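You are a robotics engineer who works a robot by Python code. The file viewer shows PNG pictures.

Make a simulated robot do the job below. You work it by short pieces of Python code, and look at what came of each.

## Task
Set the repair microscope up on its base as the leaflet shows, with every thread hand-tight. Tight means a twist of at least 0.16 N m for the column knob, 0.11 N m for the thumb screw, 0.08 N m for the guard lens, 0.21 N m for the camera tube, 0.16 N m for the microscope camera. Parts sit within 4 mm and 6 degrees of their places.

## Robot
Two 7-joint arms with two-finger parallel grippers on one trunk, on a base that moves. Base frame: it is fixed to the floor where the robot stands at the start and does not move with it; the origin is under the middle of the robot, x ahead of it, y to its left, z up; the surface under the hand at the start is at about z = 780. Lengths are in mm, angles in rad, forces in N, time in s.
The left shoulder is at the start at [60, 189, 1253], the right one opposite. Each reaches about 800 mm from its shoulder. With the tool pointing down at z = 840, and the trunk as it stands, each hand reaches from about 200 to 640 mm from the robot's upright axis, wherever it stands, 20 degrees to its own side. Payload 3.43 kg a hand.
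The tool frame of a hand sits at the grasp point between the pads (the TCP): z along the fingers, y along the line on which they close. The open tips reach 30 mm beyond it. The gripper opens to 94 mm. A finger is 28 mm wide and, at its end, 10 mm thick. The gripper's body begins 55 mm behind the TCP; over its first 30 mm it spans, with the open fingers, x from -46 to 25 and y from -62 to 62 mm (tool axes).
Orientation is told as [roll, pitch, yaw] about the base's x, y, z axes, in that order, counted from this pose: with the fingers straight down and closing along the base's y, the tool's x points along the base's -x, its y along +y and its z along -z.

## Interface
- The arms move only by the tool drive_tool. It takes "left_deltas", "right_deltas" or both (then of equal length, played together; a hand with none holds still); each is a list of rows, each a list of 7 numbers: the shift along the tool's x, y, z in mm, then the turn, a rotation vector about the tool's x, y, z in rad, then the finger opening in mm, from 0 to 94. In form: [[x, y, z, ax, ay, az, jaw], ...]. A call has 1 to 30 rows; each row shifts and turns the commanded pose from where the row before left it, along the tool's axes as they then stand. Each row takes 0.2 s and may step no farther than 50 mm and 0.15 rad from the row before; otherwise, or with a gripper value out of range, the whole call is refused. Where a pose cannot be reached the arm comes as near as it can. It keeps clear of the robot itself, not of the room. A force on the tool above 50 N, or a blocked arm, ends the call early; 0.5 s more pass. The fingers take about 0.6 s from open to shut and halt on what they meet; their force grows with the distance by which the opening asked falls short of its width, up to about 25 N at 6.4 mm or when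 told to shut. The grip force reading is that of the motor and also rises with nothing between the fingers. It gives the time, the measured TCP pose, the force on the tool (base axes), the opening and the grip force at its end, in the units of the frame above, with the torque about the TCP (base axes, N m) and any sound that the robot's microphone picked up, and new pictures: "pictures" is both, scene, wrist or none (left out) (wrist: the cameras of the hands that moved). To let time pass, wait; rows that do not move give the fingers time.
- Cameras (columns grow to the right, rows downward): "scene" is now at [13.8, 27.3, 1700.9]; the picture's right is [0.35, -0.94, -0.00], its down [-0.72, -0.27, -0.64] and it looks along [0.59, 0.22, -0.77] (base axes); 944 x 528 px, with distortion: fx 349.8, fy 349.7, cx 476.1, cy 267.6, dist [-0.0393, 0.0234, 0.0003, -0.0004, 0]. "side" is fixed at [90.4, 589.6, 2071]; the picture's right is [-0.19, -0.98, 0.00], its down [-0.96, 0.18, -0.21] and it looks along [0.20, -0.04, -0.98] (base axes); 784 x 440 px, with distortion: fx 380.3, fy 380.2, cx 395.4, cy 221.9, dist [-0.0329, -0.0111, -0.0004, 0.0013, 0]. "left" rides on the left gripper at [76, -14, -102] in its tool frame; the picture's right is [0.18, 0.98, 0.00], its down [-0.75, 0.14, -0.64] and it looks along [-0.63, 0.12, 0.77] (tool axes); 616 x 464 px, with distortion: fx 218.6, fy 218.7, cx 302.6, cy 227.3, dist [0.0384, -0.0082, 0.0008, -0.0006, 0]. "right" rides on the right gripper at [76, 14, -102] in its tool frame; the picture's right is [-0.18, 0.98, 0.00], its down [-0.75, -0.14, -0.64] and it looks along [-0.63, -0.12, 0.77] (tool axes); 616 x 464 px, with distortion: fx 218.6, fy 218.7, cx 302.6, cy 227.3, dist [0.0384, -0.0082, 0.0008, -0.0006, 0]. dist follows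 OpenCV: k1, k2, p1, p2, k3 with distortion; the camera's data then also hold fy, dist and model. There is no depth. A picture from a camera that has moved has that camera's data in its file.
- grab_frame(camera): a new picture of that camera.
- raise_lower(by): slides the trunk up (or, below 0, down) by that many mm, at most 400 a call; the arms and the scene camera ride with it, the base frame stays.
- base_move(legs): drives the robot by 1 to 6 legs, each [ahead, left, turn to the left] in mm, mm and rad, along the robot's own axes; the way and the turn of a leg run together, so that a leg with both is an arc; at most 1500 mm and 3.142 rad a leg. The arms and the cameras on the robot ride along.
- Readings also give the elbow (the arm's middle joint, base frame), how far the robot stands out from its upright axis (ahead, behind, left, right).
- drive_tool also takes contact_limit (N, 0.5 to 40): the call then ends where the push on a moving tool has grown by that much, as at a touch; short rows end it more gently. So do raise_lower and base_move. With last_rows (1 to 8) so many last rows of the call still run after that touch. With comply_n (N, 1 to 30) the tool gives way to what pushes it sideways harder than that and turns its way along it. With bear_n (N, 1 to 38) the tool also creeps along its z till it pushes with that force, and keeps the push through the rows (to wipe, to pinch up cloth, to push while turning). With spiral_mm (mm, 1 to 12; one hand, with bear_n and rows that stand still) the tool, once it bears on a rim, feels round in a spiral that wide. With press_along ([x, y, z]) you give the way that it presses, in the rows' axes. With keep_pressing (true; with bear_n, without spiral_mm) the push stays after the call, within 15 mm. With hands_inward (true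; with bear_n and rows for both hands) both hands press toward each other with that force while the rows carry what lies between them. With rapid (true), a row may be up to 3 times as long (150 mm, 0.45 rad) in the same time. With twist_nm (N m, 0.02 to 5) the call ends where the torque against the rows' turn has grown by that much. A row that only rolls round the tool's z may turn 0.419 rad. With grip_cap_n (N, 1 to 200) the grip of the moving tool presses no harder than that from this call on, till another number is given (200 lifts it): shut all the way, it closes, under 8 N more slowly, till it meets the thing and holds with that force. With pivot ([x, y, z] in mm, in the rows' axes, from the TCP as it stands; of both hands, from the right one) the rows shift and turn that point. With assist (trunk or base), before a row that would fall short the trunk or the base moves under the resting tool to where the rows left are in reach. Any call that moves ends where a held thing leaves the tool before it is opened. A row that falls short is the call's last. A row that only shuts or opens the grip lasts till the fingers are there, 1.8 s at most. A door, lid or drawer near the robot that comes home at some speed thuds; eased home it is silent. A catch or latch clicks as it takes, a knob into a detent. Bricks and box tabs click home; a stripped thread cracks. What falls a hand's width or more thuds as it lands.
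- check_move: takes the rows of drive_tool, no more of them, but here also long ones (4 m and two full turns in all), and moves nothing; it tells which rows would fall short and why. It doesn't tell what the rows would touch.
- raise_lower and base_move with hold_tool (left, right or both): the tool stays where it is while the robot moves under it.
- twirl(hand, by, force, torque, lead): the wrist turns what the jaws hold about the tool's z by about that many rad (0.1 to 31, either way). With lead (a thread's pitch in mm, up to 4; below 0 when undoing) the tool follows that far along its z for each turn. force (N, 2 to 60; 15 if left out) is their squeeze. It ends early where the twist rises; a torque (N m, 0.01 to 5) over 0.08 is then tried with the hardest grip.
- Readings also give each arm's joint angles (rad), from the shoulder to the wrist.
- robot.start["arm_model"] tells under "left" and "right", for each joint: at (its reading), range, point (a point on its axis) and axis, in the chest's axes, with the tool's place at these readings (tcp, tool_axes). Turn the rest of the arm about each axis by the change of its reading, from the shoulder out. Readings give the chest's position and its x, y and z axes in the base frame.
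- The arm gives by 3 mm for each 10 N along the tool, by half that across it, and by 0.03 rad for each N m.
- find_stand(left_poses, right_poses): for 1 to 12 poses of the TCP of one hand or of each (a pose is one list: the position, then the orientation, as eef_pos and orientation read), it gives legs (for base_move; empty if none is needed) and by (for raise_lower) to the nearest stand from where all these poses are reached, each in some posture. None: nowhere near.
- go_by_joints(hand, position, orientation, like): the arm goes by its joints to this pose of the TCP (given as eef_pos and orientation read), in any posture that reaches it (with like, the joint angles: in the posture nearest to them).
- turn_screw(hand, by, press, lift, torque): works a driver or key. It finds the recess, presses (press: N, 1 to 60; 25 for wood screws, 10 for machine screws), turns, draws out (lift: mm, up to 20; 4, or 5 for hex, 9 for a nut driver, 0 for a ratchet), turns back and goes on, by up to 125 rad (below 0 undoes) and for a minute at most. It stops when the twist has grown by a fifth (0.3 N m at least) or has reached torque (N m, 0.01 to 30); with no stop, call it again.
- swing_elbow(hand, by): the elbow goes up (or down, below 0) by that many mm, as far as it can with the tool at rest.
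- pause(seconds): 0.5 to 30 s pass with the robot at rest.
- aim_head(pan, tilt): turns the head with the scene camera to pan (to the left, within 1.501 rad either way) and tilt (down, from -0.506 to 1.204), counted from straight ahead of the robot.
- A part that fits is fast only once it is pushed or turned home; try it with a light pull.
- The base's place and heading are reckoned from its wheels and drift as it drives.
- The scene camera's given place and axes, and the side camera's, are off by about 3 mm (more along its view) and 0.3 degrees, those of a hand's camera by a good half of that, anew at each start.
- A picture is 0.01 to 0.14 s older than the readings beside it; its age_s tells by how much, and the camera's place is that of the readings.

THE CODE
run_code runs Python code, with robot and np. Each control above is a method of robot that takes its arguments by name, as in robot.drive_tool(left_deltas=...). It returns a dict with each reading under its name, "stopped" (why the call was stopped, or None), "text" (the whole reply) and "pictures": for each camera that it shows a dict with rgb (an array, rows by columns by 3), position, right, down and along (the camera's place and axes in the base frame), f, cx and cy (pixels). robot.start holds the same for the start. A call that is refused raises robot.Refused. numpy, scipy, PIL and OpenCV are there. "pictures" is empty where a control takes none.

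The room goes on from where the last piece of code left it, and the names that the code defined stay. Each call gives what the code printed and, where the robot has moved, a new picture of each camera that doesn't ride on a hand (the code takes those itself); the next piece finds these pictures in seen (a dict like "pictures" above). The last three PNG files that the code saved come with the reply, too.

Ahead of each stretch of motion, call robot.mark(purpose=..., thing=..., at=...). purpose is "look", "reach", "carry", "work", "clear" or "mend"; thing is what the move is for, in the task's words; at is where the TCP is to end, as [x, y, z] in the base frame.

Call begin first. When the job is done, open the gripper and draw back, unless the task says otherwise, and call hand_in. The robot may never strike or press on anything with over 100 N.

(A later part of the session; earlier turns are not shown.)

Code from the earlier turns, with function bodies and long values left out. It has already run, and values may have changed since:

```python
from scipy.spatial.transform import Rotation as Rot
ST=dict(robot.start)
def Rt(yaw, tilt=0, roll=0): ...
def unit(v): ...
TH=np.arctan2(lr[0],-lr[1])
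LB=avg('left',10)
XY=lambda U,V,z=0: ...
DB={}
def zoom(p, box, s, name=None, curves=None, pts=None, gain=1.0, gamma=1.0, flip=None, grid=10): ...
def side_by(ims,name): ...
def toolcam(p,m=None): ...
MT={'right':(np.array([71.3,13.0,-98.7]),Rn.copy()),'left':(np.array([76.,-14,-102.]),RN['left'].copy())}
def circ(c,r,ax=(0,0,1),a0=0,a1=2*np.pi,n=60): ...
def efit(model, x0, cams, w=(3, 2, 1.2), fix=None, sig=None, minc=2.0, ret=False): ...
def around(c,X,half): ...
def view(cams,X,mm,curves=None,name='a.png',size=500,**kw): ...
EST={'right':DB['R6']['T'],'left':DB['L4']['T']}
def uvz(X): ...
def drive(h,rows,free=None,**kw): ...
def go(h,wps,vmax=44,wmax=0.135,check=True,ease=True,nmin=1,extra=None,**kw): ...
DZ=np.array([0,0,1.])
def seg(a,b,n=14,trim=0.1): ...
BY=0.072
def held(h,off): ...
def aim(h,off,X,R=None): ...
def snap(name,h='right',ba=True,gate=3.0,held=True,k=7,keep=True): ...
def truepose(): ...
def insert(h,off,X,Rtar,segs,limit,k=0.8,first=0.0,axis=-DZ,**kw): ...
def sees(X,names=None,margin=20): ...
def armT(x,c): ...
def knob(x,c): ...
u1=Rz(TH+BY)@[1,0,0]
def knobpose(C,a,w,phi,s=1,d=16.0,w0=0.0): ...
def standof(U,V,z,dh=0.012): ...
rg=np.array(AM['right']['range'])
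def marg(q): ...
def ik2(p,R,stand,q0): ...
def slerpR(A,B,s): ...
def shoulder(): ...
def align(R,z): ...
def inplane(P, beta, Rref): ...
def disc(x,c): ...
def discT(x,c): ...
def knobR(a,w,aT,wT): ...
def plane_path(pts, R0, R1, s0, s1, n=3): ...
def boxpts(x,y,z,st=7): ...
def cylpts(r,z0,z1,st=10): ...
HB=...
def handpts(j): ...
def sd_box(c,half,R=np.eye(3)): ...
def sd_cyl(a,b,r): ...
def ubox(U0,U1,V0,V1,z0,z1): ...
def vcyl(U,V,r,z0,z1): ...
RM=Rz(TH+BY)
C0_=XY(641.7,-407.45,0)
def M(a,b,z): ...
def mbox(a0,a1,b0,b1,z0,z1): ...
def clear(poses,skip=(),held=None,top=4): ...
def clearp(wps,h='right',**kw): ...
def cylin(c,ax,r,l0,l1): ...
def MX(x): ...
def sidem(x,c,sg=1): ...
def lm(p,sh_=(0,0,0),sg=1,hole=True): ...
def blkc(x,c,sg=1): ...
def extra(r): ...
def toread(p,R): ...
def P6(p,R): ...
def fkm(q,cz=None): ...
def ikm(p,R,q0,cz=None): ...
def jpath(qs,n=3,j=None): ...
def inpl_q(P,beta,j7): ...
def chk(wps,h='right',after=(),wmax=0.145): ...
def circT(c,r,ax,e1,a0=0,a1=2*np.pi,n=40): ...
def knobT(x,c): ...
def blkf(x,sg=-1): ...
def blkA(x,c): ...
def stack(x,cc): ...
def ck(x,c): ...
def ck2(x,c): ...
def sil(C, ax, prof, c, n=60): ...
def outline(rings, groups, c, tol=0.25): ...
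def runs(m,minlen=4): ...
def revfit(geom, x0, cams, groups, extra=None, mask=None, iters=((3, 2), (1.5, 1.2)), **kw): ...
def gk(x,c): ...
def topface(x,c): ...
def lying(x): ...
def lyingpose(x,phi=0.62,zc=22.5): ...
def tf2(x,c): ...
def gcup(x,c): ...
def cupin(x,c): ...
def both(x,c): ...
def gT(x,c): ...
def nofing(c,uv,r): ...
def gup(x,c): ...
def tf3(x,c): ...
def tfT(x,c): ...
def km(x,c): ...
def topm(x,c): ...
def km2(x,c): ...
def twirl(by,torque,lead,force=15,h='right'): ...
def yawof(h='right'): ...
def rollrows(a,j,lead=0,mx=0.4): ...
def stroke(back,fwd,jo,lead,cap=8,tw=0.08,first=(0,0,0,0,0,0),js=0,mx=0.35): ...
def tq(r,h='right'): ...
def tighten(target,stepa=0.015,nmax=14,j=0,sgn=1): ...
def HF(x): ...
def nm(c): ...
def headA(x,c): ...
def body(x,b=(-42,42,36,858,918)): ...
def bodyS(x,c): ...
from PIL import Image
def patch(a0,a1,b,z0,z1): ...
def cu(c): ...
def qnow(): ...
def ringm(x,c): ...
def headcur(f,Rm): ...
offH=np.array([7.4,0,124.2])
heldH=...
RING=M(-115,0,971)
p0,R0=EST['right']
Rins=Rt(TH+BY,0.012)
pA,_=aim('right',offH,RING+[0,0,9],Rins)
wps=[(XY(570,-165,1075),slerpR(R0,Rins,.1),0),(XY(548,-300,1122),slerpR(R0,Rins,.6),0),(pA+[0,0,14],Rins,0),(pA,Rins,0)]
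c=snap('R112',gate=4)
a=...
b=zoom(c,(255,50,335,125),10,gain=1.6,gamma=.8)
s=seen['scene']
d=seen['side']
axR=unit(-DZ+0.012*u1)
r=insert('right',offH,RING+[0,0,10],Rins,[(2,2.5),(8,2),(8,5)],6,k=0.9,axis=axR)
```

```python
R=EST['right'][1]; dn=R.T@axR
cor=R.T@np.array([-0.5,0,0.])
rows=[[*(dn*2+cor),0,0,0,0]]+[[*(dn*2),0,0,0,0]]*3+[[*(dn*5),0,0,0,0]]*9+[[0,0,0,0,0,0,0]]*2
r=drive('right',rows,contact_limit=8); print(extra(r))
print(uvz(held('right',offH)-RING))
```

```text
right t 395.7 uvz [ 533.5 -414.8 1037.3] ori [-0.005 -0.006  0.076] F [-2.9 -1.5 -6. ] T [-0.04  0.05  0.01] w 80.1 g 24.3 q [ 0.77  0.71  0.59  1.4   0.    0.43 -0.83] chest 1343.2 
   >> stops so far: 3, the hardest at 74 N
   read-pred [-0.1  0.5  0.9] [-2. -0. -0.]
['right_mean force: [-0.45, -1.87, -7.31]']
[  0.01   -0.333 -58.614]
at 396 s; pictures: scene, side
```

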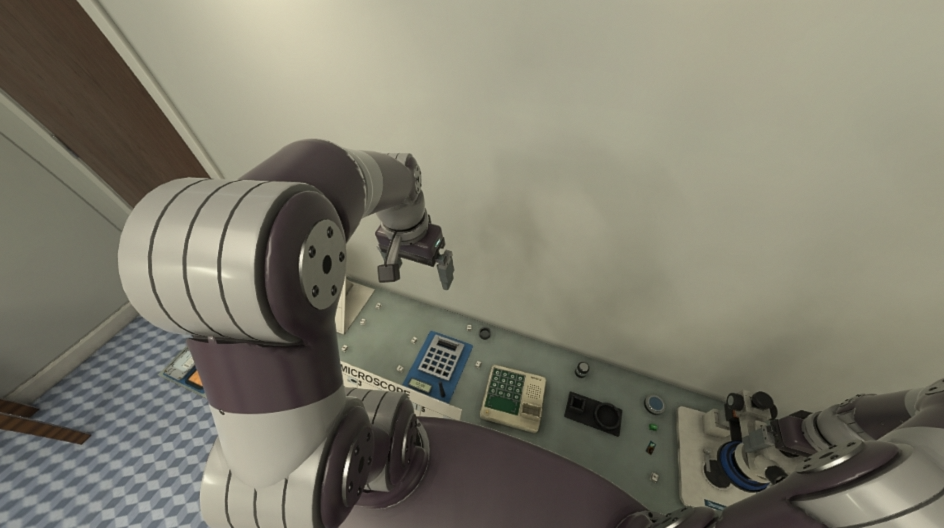

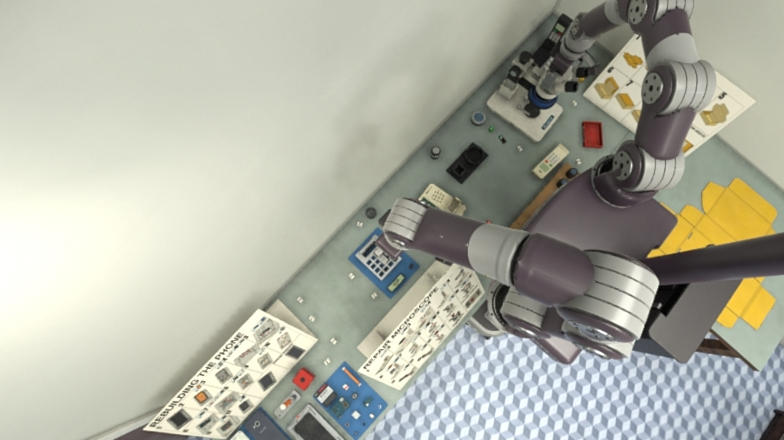

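```python
c=snap('R113',gate=4,k=10)
print(yawof(),BY)
# head in the tool frame
ct=toolcam(DB['R113'],MT['right'])
def HT(x):
    Rm=Rot.from_rotvec(x[3:6]).as_matrix()@np.diag([-1,1,-1.]); return (lambda a,b,z:np.array(x[:3])+Rm@np.array([a,b,z-906.2])),Rm
def hm(x,c):
    f,Rm=HT(x); ax=Rm@np.array([-np.cos(.775),0,np.sin(.775)]); up=Rm[:,2]
    return [circT(f(8.14,0,933.4),12.4,up,Rm[:,0],np.pi-1.7,np.pi+1.7,30),circT(f(-65.1,31,937.4),15.9,ax,up,-2.2,2.2,50),circT(f(-65.1,-31,937.4),15.9,ax,up,0,6.28,60),seg(f(-8,38,917),f(24,38,917),12,0)[:],seg(f(-8,-38,917),f(24,-38,917),12,0)][:3]
xT=efit(hm,[7.4,0,0,0,0,0],[ct],w=(3,2,1.2),sig=[2,2,2,.02,.02,.02])
zoom(ct,(90,0,480,290),3.3,'a.png',curves=hm(xT,ct),gain=1.5)
```

```text
R113 {'R16': 22, 'R112': 64, 'R107': 57, 'R48': 52, 'R57': 73, 'R31': 28, 'R39': 33, 'R63': 21, 'R100': 6, 'R35': 21}
BA 47 pics 3215 pts med px 0.16 mount [ 71.823  12.904 -98.807] [-0.138 -2.289 -2.603] drift {5: array([6.784, 2.333, 9.035])}
   R113 inl 122 true-read [ 0.4  0.4 -0.3  0.2 -1.   0. ]
   est [ 534.04 -414.21 1036.9 ] [-0.003 -0.007  0.075]
0.0750016803666469 0.072
   fit [7.448 0.197 0.66  0.001 0.008 0.003] n 129 med 0.14
at 396 s; pictures: a.png
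```

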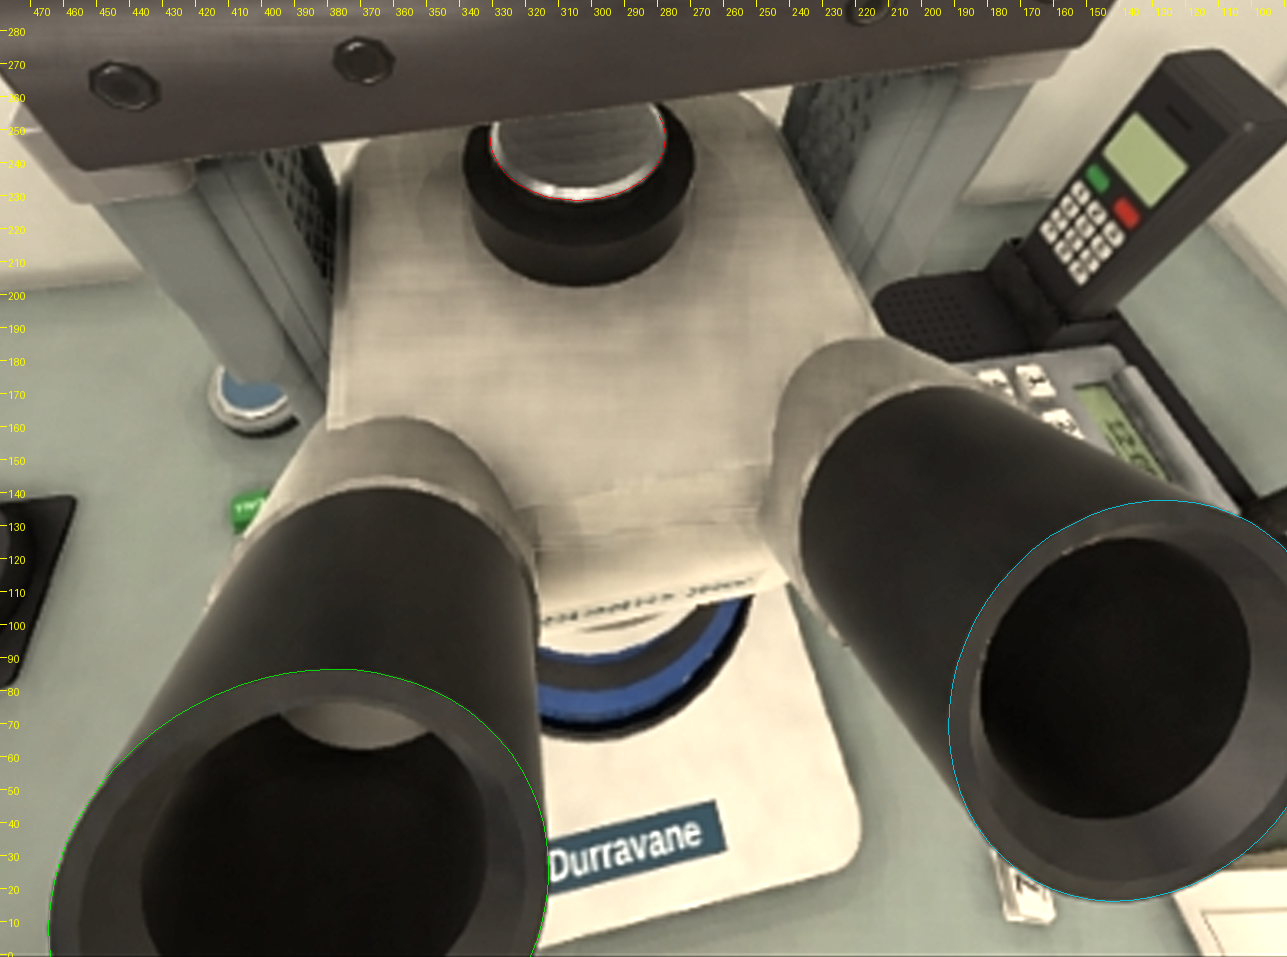

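```python
R=EST['right'][1]; dn=R.T@axR
cor=R.T@np.array([-0.2,-0.4,0.])
rows=[[*(dn*4+cor),0,0,0,0]]+[[*(dn*4),0,0,0,0]]*2+[[*(dn*1.5),0,0,0,0]]*9
r=drive('right',rows,contact_limit=11); print(extra(r))
print(uvz(held('right',offH)-RING))
```

```text
right t 398.4 uvz [ 533.7 -415.3 1021.7] ori [-0.002 -0.01   0.079] F [-2.  -0.3 -4.7] T [-0.01  0.05  0.02] w 80.1 g 24.9 q [ 0.78  0.76  0.6   1.37  0.01  0.41 -0.85] chest 1343.9 STOP stopped in row 11 (right hand): the force on the tool changed by as much as was asked; the commanded pose now lies on the row's line, as far along as the tool got
   >> stops so far: 3, the hardest at 74 N | stopped in row 11 (right hand): the force on the tool changed by as much as was asked; the commanded pose now lies on the row's line, as far along as the tool got
[]
[  0.556  -0.282 -73.568]
at 398 s; pictures: scene, side
```

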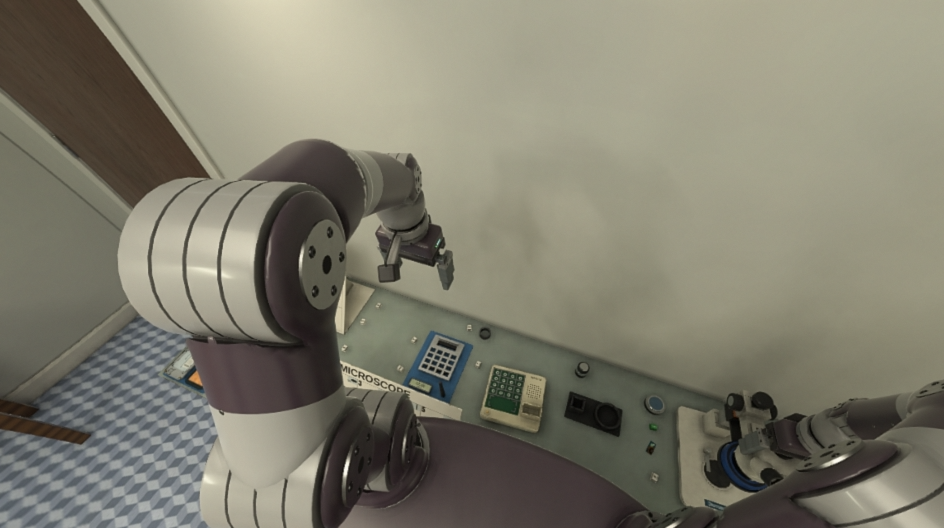

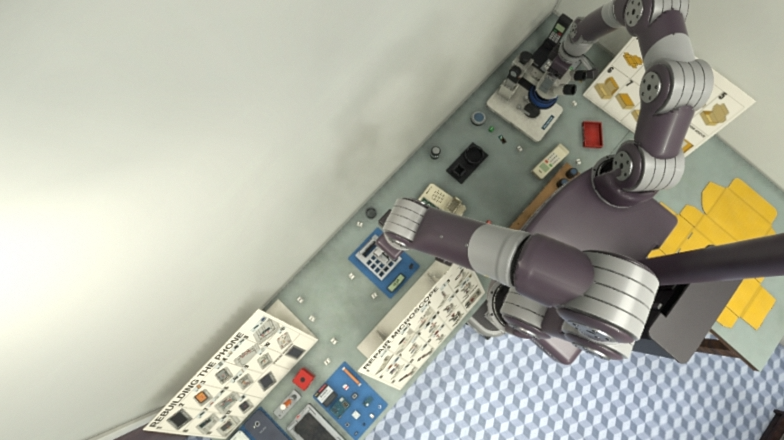

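```python
c=snap('R114',gate=4,k=10)
ct=toolcam(DB['R114'],MT['right']); xT=efit(hm,xT,[ct],w=(2,1.2),sig=[2,2,2,.02,.02,.02])
def headworld(xT):
    f,Rm=HT(xT); t,R=EST['right']; return (lambda a,b,z:t+R@f(a,b,z)),R@Rm
fW,RW=headworld(xT)
inM=lambda X:RM.T@(X-C0_)
print('axis',inM(fW(0,0,858)),'tab',inM(fW(62,0,862.3)),'rot',Rot.from_matrix(RM.T@RW).as_rotvec())
s=seen['scene']; d=seen['side']
side_by([zoom(s,around(s,M(-60,0,975),35),10,gain=1.2),zoom(d,around(d,M(-60,0,975),35),10,gain=1.2)],'b.png')
```

```text
R114 {'R113': 157, 'R16': 21, 'R57': 94, 'R31': 45, 'R112': 45, 'R107': 66, 'R48': 58, 'R39': 50, 'R9': 12, 'R63': 36}
BA 48 pics 3286 pts med px 0.16 mount [ 71.829  12.904 -98.81 ] [-0.105 -2.294 -2.667] drift {5: array([6.696, 2.318, 8.96 ])}
   R114 inl 147 true-read [-0.4  0.4 -0.3 -1.   0.8  0.1]
   est [ 533.36 -414.57 1021.47] [-0.001 -0.009  0.078]
   fit [7.443 0.178 0.669 0.002 0.007 0.003] n 130 med 0.15
axis [-115.886    0.717  972.533] tab [-53.897   0.901 976.986] rot [-0.002 -0.002  0.003]
at 398 s; pictures: b.png
```

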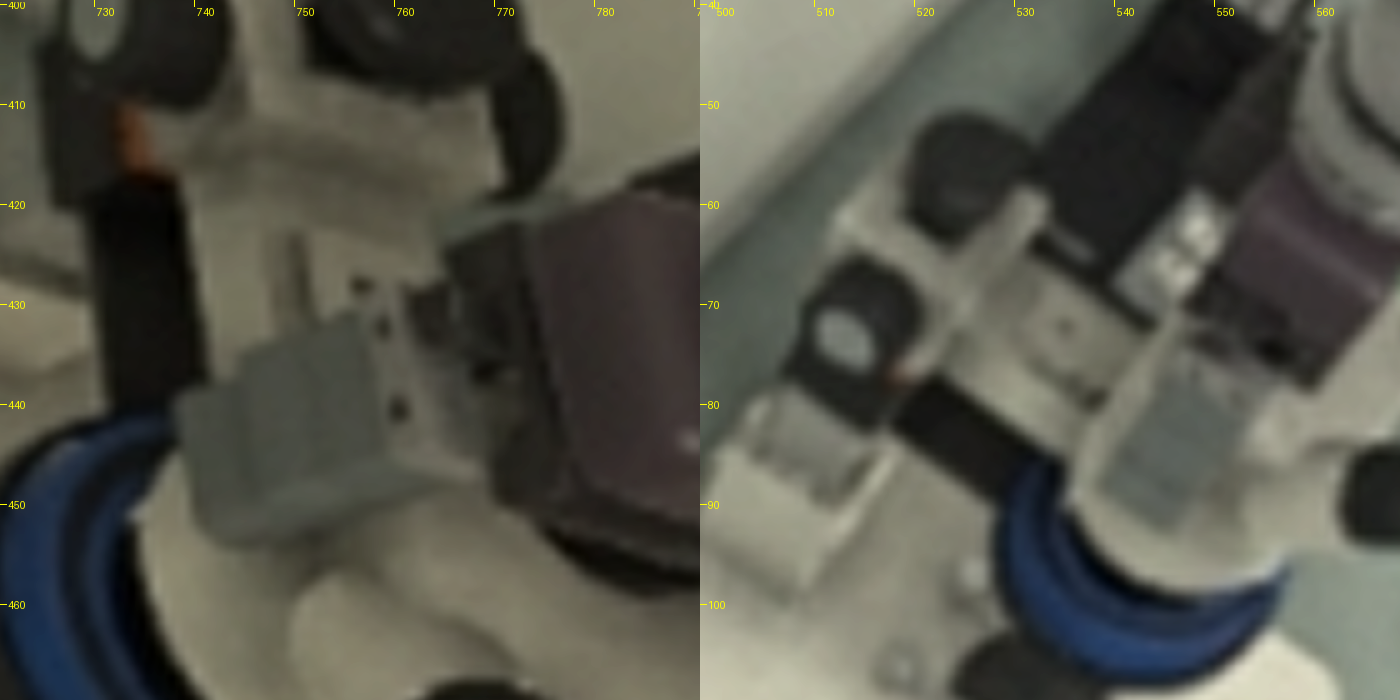

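```python
R=EST['right'][1]; dn=R.T@axR
r=drive('right',[[*(dn*1.5),0,0,0.002,0],[*(dn*1.5),0,0,0,0],[0,0,0,0,0,0,0],[0,0,0,0,0,0,0]]); print(extra(r))
c=snap('R115',gate=4,k=10,keep=False)
ct=toolcam(DB['R115'],MT['right']); xT=efit(hm,xT,[ct],w=(2,1.2),sig=[2,2,2,.02,.02,.02])
fW,RW=headworld(xT)
print('axis',inM(fW(0,0,858)),'tab',inM(fW(62,0,862.3)),'rot',Rot.from_matrix(RM.T@RW).as_rotvec())
```

```text
right t 399.2 uvz [ 533.4 -415.  1021.4] ori [-0.001 -0.009  0.071] F [-1.8 -2.4  2.5] T [-0.02 -0.02  0.1 ] w 80.1 g 25.2 q [ 0.78  0.76  0.6   1.37  0.02  0.41 -0.84] chest 1344.0 
   >> stops so far: 3, the hardest at 74 N
   read-pred [ 0.  -0.4  2.9] [-0.  0. -5.]
['right_mean force: [-1.22, -3.18, 2.04]']
R115 {'R114': 310, 'R113': 153, 'R16': 22, 'R57': 87, 'R31': 47, 'R112': 52, 'R107': 73, 'R48': 67, 'R39': 43, 'R9': 16}
BA 49 pics 3430 pts med px 0.16 mount [ 71.859  12.907 -98.803] [-0.095 -2.466 -2.677] drift {5: array([6.638, 2.331, 8.878])}
   R115 inl 274 true-read [-0.7  0.5  0.5  0.8 -2.7 -0.4]
   est [ 532.76 -414.27 1021.09] [-0.002 -0.013  0.072]
   fit [7.464 0.188 0.672 0.001 0.007 0.003] n 130 med 0.14
axis [-116.291    1.085  972.117] tab [-54.321   0.885 976.818] rot [-0.003 -0.006 -0.003]
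at 399 s; pictures: scene, side
```

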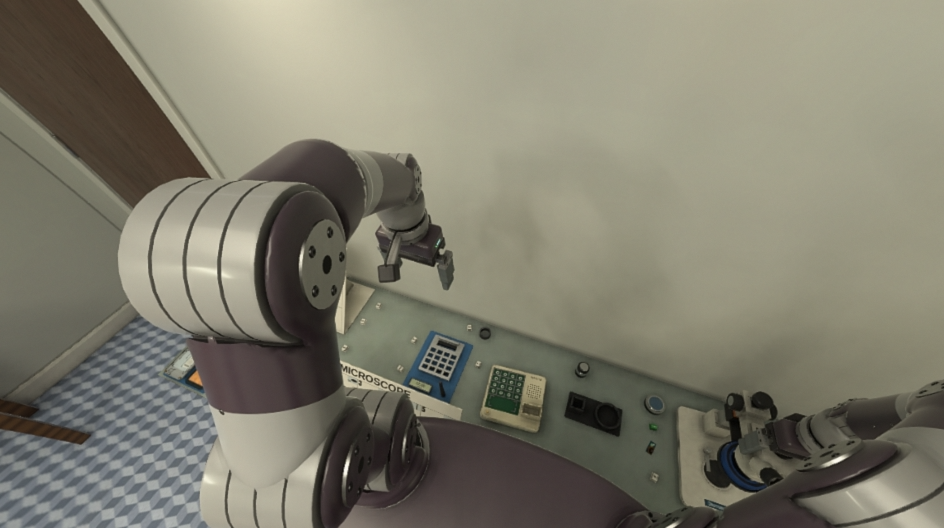

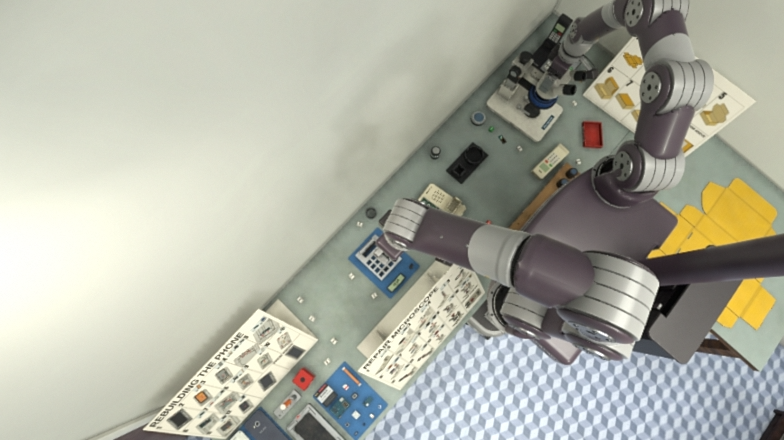

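```python
TS=XY(274.8,-94.5,818); GL=XY(651,-262.2,790)
print(sees(TS)); print(sees(GL)); print(sees(XY(275,-285,825)))
n1=[s[1] for s in sees(TS)][:4]; n2=[s[1] for s in sees(GL)][:8]
view([DB[n]['c'] for n in n1],TS,32,name='a.png',size=450,gain=1.2)
ims=view([DB[n]['c'] for n in n2],GL,40,name='b.png',size=450,gain=1.2); side_by(ims[:4],'b.png'); side_by(ims[4:],'c.png')
```

```text
[(141, 'R19', 220, 173), (142, 'R20', 224, 173), (159, 'R69', 320, 128), (160, 'R28', 171, 184), (160, 'R68', 319, 126), (161, 'R18', 232, 158), (175, 'R27', 181, 166), (182, 'R70', 321, 143), (197, 'R67', 323, 146), (204, 'R17', 239, 96), (216, 'R62', 483, 26)]
[(241, 'R30', 455, 241), (255, 'R29', 446, 225), (260, 'R12', 557, 199), (260, 'R13', 557, 200), (261, 'R11', 558, 197), (261, 'R14', 557, 200), (264, 'R24', 512, 234), (265, 'R25', 511, 233), (272, 'R15', 536, 189), (272, 'R23', 502, 227), (274, 'R22', 496, 222), (281, 'R21', 491, 213), (288, 'R26', 482, 209), (292, 'R109', 216, 219), (293, 'R110', 216, 219), (306, 'R47', 436, 120), (308, 'R54', 441, 64), (315, 'R10', 490, 157), (325, 'R38', 428, 116), (327, 'R111', 226, 199), (327, 'R37', 426, 115), (334, 'R31', 414, 146), (348, 'R108', 229, 191), (355, 'R53', 422, 43), (360, 'R66', 413, 133), (364, 'R52', 420, 37), (364, 'R59', 460, 199), (366, 'R58', 460, 198), (369, 'R9', 450, 186), (372, 'R104', 411, 62), (378, 'R16', 448, 124), (382, 'R57', 450, 186), (382, 'R84', 404, 167), (383, 'R34', 178, 207), (383, 'R36', 407, 105), (385, 'R106', 399, 129), (386, 'R83', 402, 169), (390, 'R46', 407, 100), (391, 'R51', 406, 38), (395, 'R101', 390, 143), (401, 'R82', 400, 176), (402, 'R33', 184, 198), (403, 'R35', 402, 100), (403, 'R39', 396, 115), (403, 'R65', 401, 131), (407, 'R115', 402, 177), (407, 'R48', 382, 133), (408, 'R100', 387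, 139), (408, 'R114', 402, 178), (409, 'R103', 336, 190), (413, 'R107', 370, 144), (415, 'R63', 400, 111), (420, 'R113', 399, 173), (436, 'R45', 395, 104), (440, 'R99', 154, 222), (462, 'R40', 138, 131), (467, 'R81', 394, 142), (467, 'R89', 171, 148), (470, 'R32', 215, 182), (480, 'R112', 388, 155), (483, 'R5', 63, 180), (519, 'R4', 217, 224), (570, 'L0', 290, 215), (621, 'R0', 446, 243), (686, 'L3', 255, 194), (833, 'L5', 21, 74), (835, 'L4', 22, 102)]
[(192, 'R79', 234, 129), (200, 'R76', 241, 142), (201, 'R77', 240, 142), (201, 'R78', 240, 142), (208, 'R80', 246, 148), (222, 'R75', 256, 158), (364, 'R0', 334, 144), (472, 'L0', 157, 49), (516, 'R102', 59, 180), (605, 'L3', 122, 56)]
at 399 s; pictures: a.png, b.png, c.png
```

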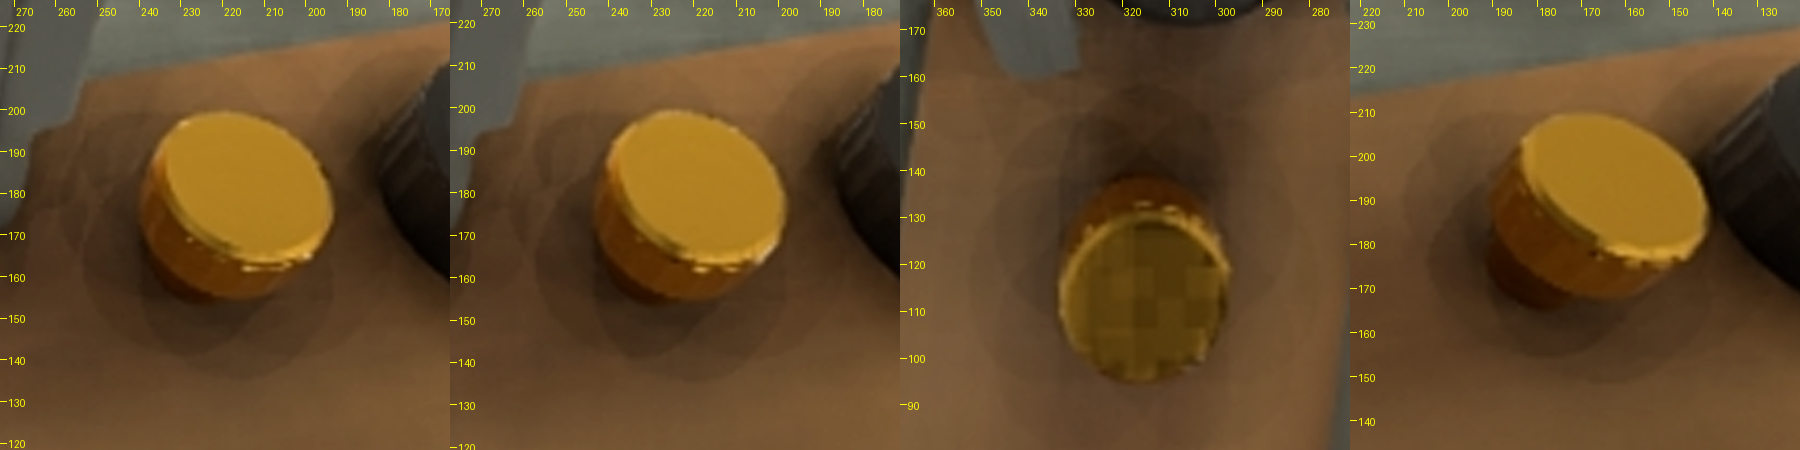

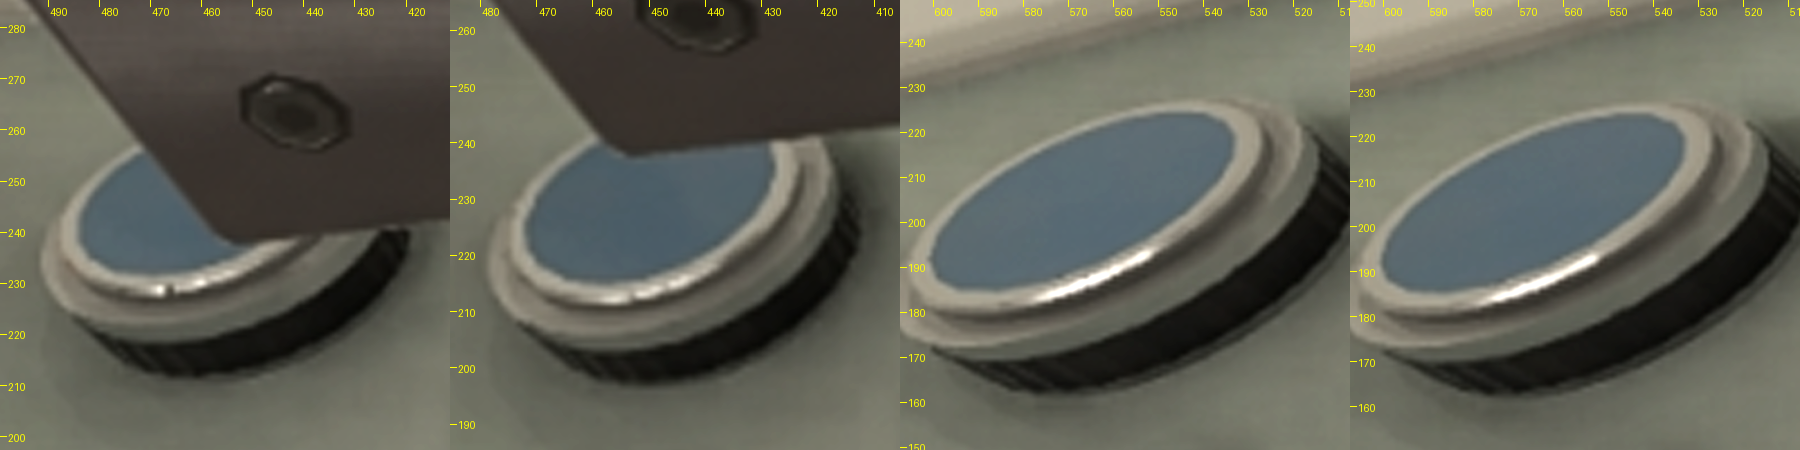

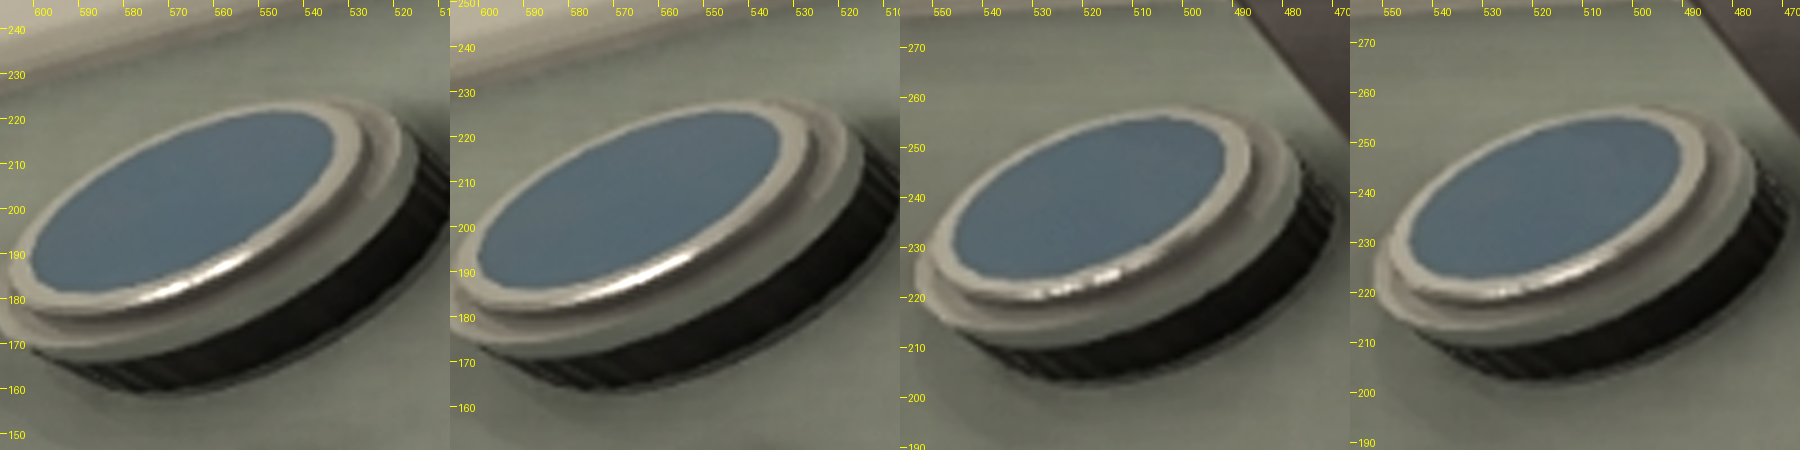

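```python
ims=[Image.fromarray(globals()[k]['rgb']).resize((616,464)) for k in ('LA','LB','L3')]; side_by(ims,'a.png')
ims=[Image.fromarray(globals()[k]['rgb']).resize((944,528)) for k in ('C1','C2')]; side_by(ims,'b.png')
```

```text
at 399 s; pictures: a.png, b.png
```

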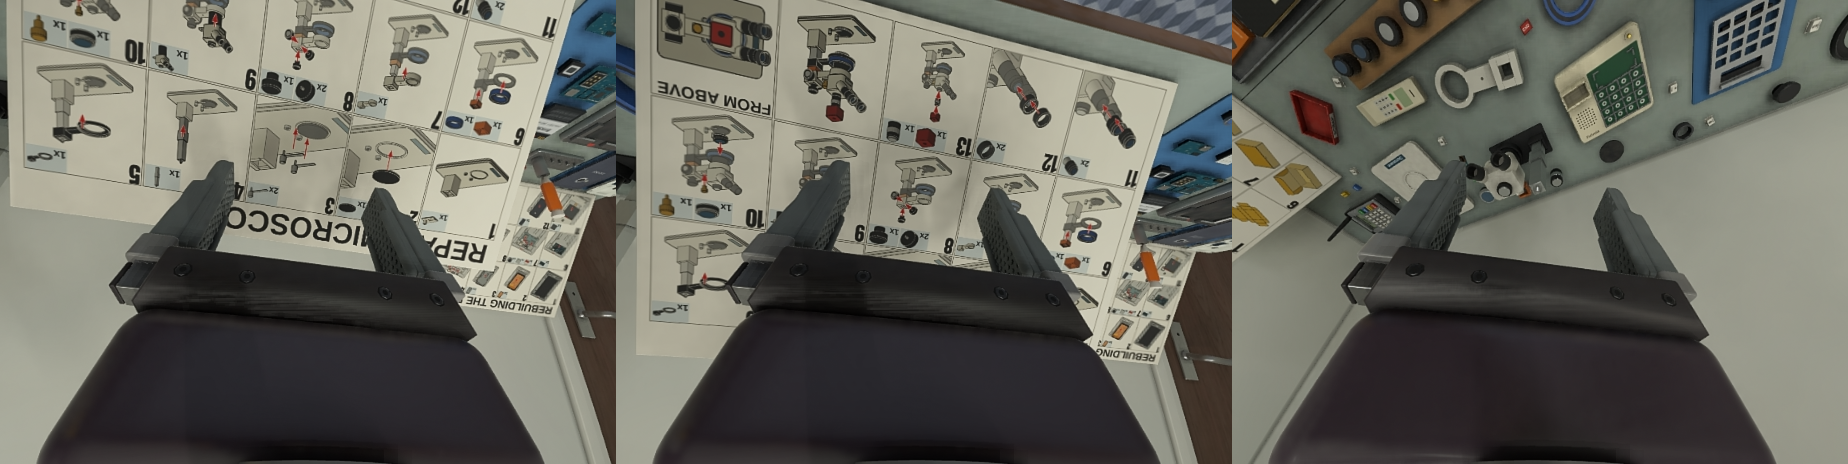

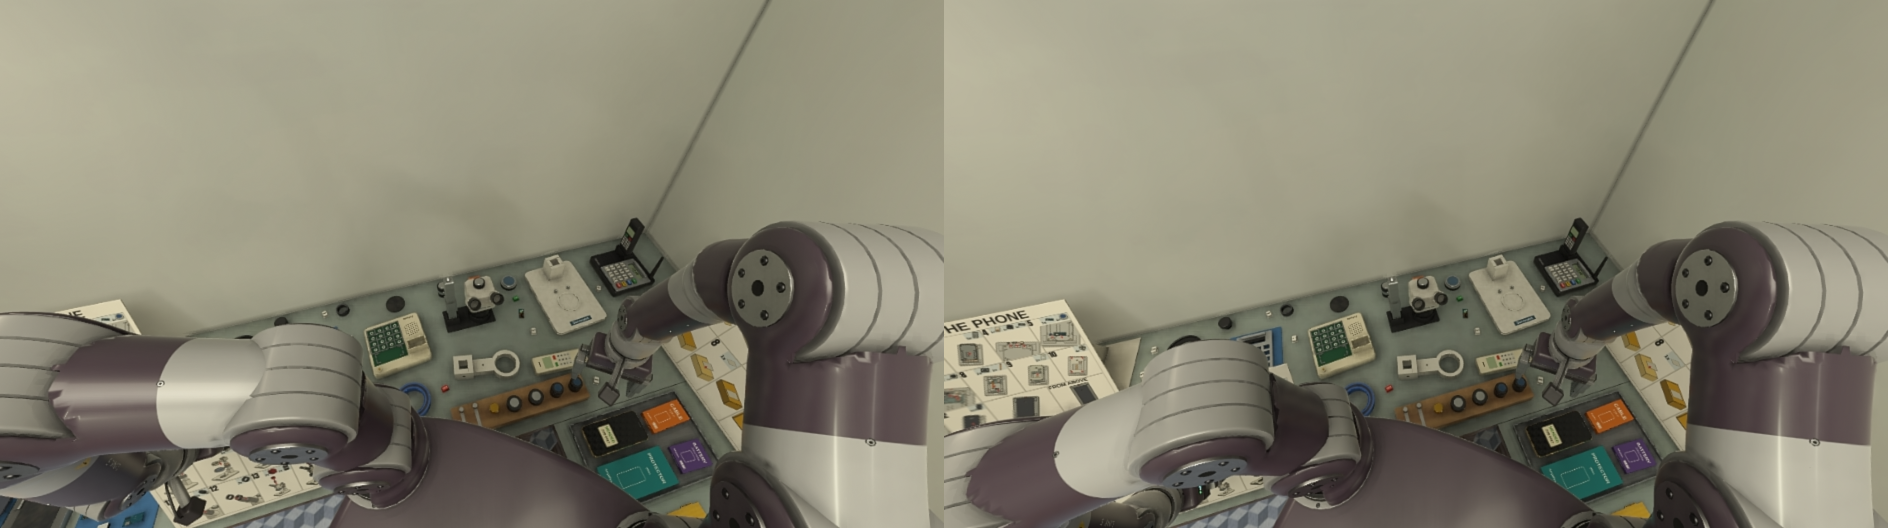

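```python
zoom(LB,(10,0,170,235),4.5,'a.png',gain=1.3,grid=0); zoom(LB,(150,0,560,185),4,'b.png',gain=1.3,grid=0)
```

```text
at 399 s; pictures: a.png, b.png
```

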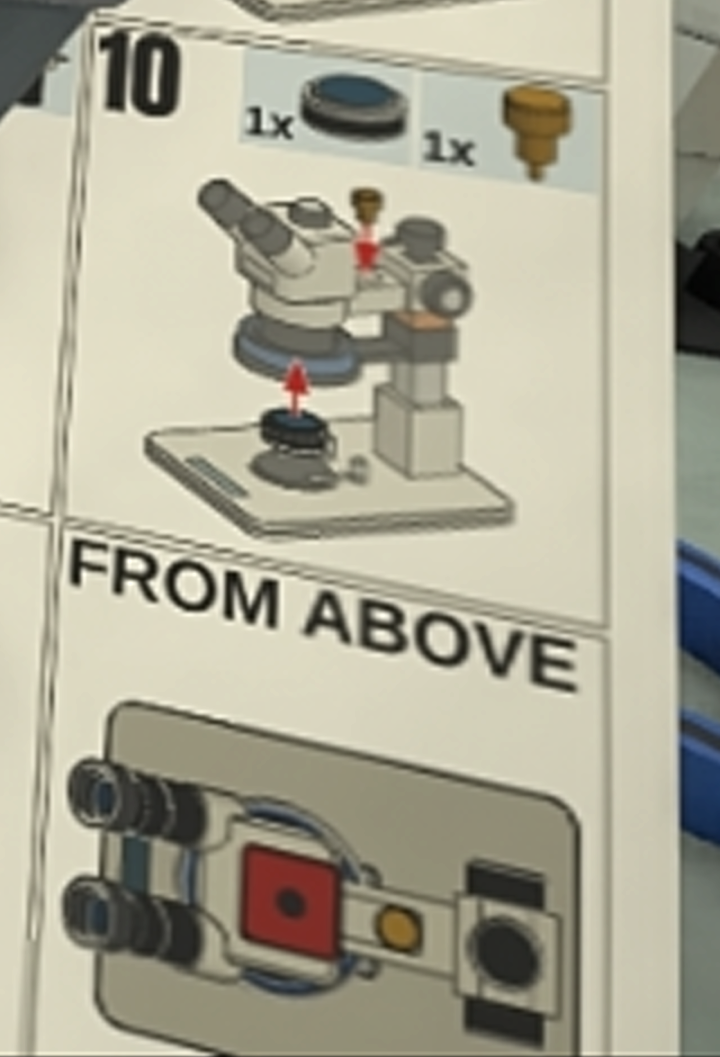

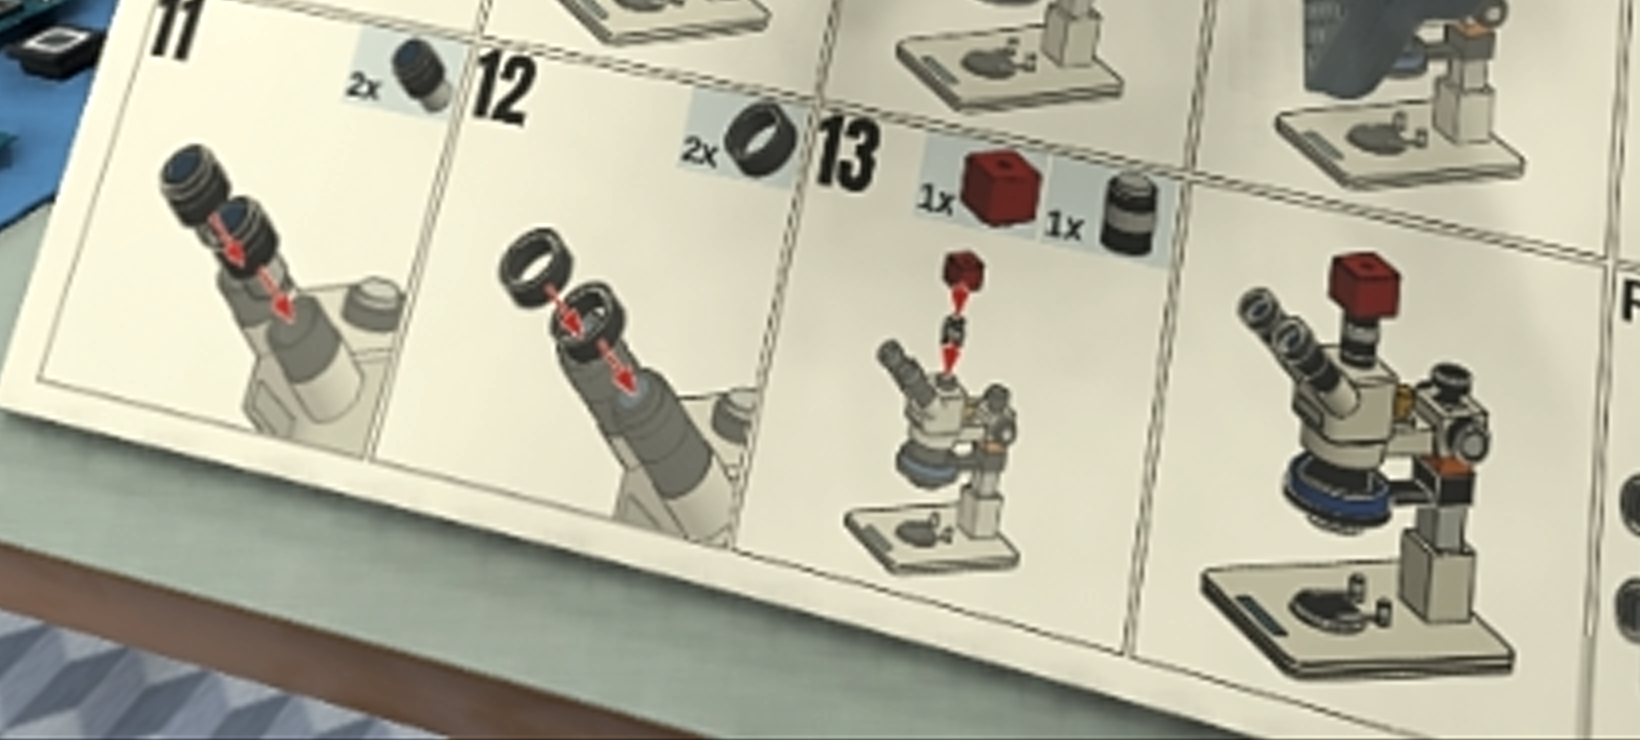

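```python
cams=[DB[n]['c'] for n in ('R19','R69','R28','R18','R27','R70','R67','R17')]
def gTS(x,c): return XY(x[0],x[1],x[2]),-DZ,[(0,x[3]-1),(1,x[3]),(x[4],x[3]),(x[4],x[5]),(x[2]-804.6,x[5])]
xTS,mod=revfit(gTS,[274.8,-94.5,828,12,12,7],cams,[[0,1,2],[3,4]])
ims=view(cams,TS,22,curves=lambda c:mod(xTS,c),name='a.png',size=420,gain=1.4); side_by(ims[:4],'a.png'); side_by(ims[4:],'b.png')
```

```text
   fit [274.572 -93.937 830.806  11.002  11.739   6.343] n 501 med 0.25
   fit [274.421 -93.712 831.131  10.991  11.593   6.136] n 493 med 0.21
at 399 s; pictures: a.png, b.png
```

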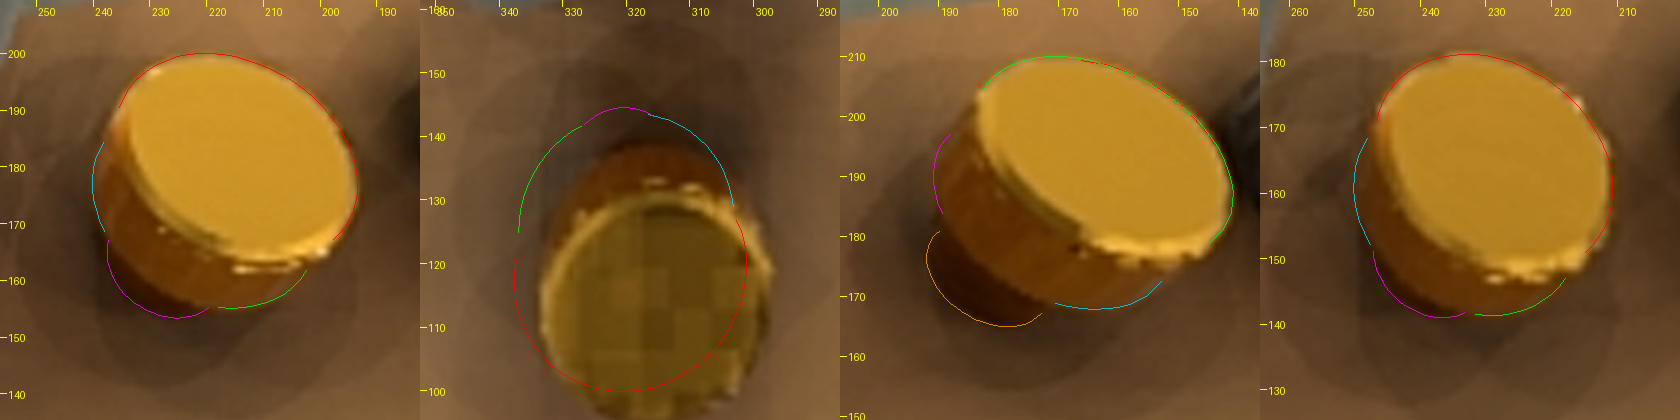

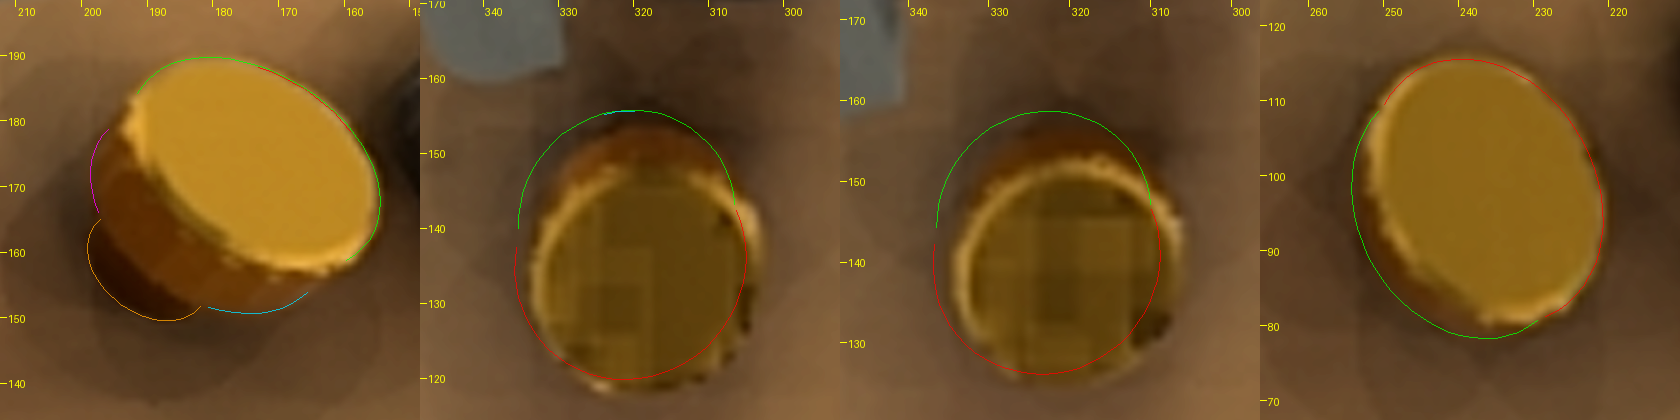

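```python
print(truepose(), uvz(np.r_[truepose()[:2],0]))
print({k:ST[k] for k in ST if 'stand' in k or 'trunk' in k})
def fs(poses):
    r=robot.find_stand(right_poses=[P6(*p) if isinstance(p,tuple) else p for p in poses]); return r.get('legs'),r.get('by'),r['text'][:160]
for yw in (0,0.8,1.57,-0.8):
    print(yw,fs([(XY(274.5,-94,850),Rt(TH+yw))]),fs([(XY(275,-259,850),Rt(TH+yw)),(XY(275,-312,850),Rt(TH+yw))]))
```

```text
[np.float64(98.38743861542773), np.float64(148.73905020791358), np.float64(0.6558780249742467)] [167.639  60.831   0.   ]
{'trunk travel left (down, up)': [-917.0, 73.0], 'stands out': [409.0, 254.0, 322.0, 536.0]}
0 ([[-75.0, 0.0, 0.0]], 0.0, 'legs: [[-75.0, 0.0, 0.0]]\nby: 0.0') ([], 0.0, 'legs: []\nby: 0.0')
0.8 ([[0.0, 75.0, 0.0]], 0.0, 'legs: [[0.0, 75.0, 0.0]]\nby: 0.0') ([], 0.0, 'legs: []\nby: 0.0')
1.57 ([[75.0, 0.0, 0.0]], 0.0, 'legs: [[75.0, 0.0, 0.0]]\nby: 0.0') ([], 0.0, 'legs: []\nby: 0.0')
-0.8 ([[75.0, 0.0, 0.0]], 0.0, 'legs: [[75.0, 0.0, 0.0]]\nby: 0.0') ([], 0.0, 'legs: []\nby: 0.0')
at 399 s; pictures: scene, side
```

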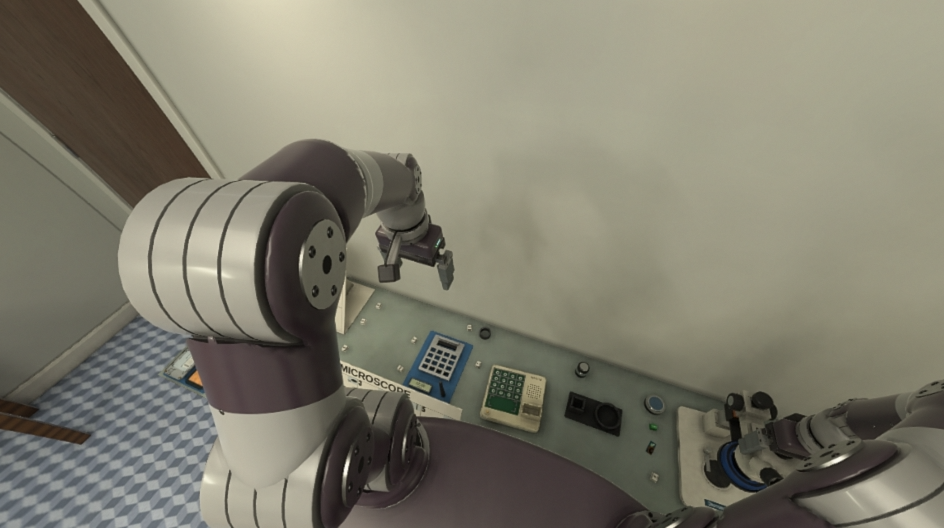

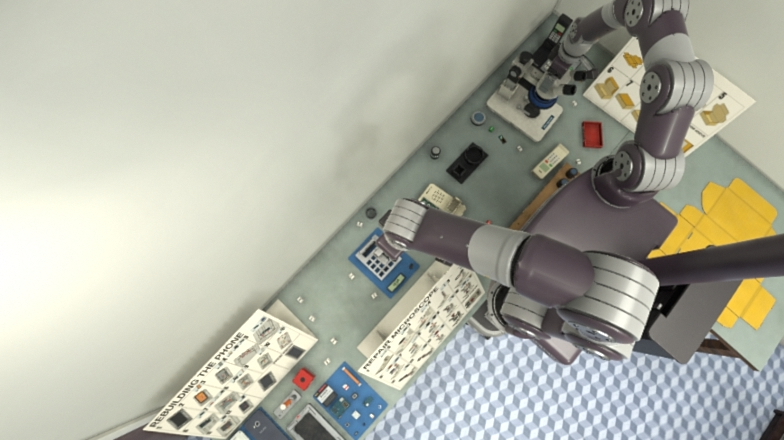

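```python
print(rg)
am=robot.start['arm_model']['right']
print(am if len(str(am))<1800 else list(am.keys()))
print({k:(np.round(v.min(0)),np.round(v.max(0))) for k,v in HB.items()})
```

```text
[[-2.251  2.251]
 [-0.314  2.705]
 [-0.454  1.658]
 [ 0.035  2.566]
 [-2.862  2.862]
 [-2.007  0.96 ]
 [-3.002  3.002]]
{'at': [-0.28606, 0.21433, 0.43441, 2.14187, -0.00035, 0.35064, 0.28623], 'range': [[-2.25147, 2.25147], [-0.31416, 2.70526], [-0.45379, 1.65806], [0.03491, 2.56563], [-2.86234, 2.86234], [-2.00713, 0.95993], [-3.00197, 3.00197]], 'point': [[58.5, -189.0, -99.5], [58.4, -189.0, 0.5], [90.6, -179.5, 155.6], [209.0, -144.7, 261.3], [268.9, -127.1, 192.1], [329.7, -109.2, 19.4], [329.9, -109.2, -50.6]], 'axis': [[0.0013, 0.0001, -1.0], [-0.2821, 0.9594, -0.0002], [-0.2821, 0.9594, -0.0002], [-0.2821, 0.9594, -0.0002], [0.331, 0.0971, -0.9386], [-0.2824, 0.9593, -0.0003], [0.0015, 0.0001, -1.0]], 'slides': [False, False, False, False, False, False, False], 'tcp': [330.1, -109.2, -185.6], 'tool_axes': [[-1.0, 0.0, -0.0015], [0.0, 1.0, 0.0001], [0.0015, 0.0001, -1.0]]}
{'housing': (array([ -46.,  -50., -105.]), array([ 25.,  50., -55.])), 'flange': (array([ -40.,  -40., -160.]), array([  40.,   40., -105.])), 'wrist': (array([ -52.,  -52., -250.]), array([  52.,   52., -160.])), 'camera': (array([  25.,   -8., -132.]), array([102.,  36., -93.]))}
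at 399 s; pictures: none, as the robot has not moved
```

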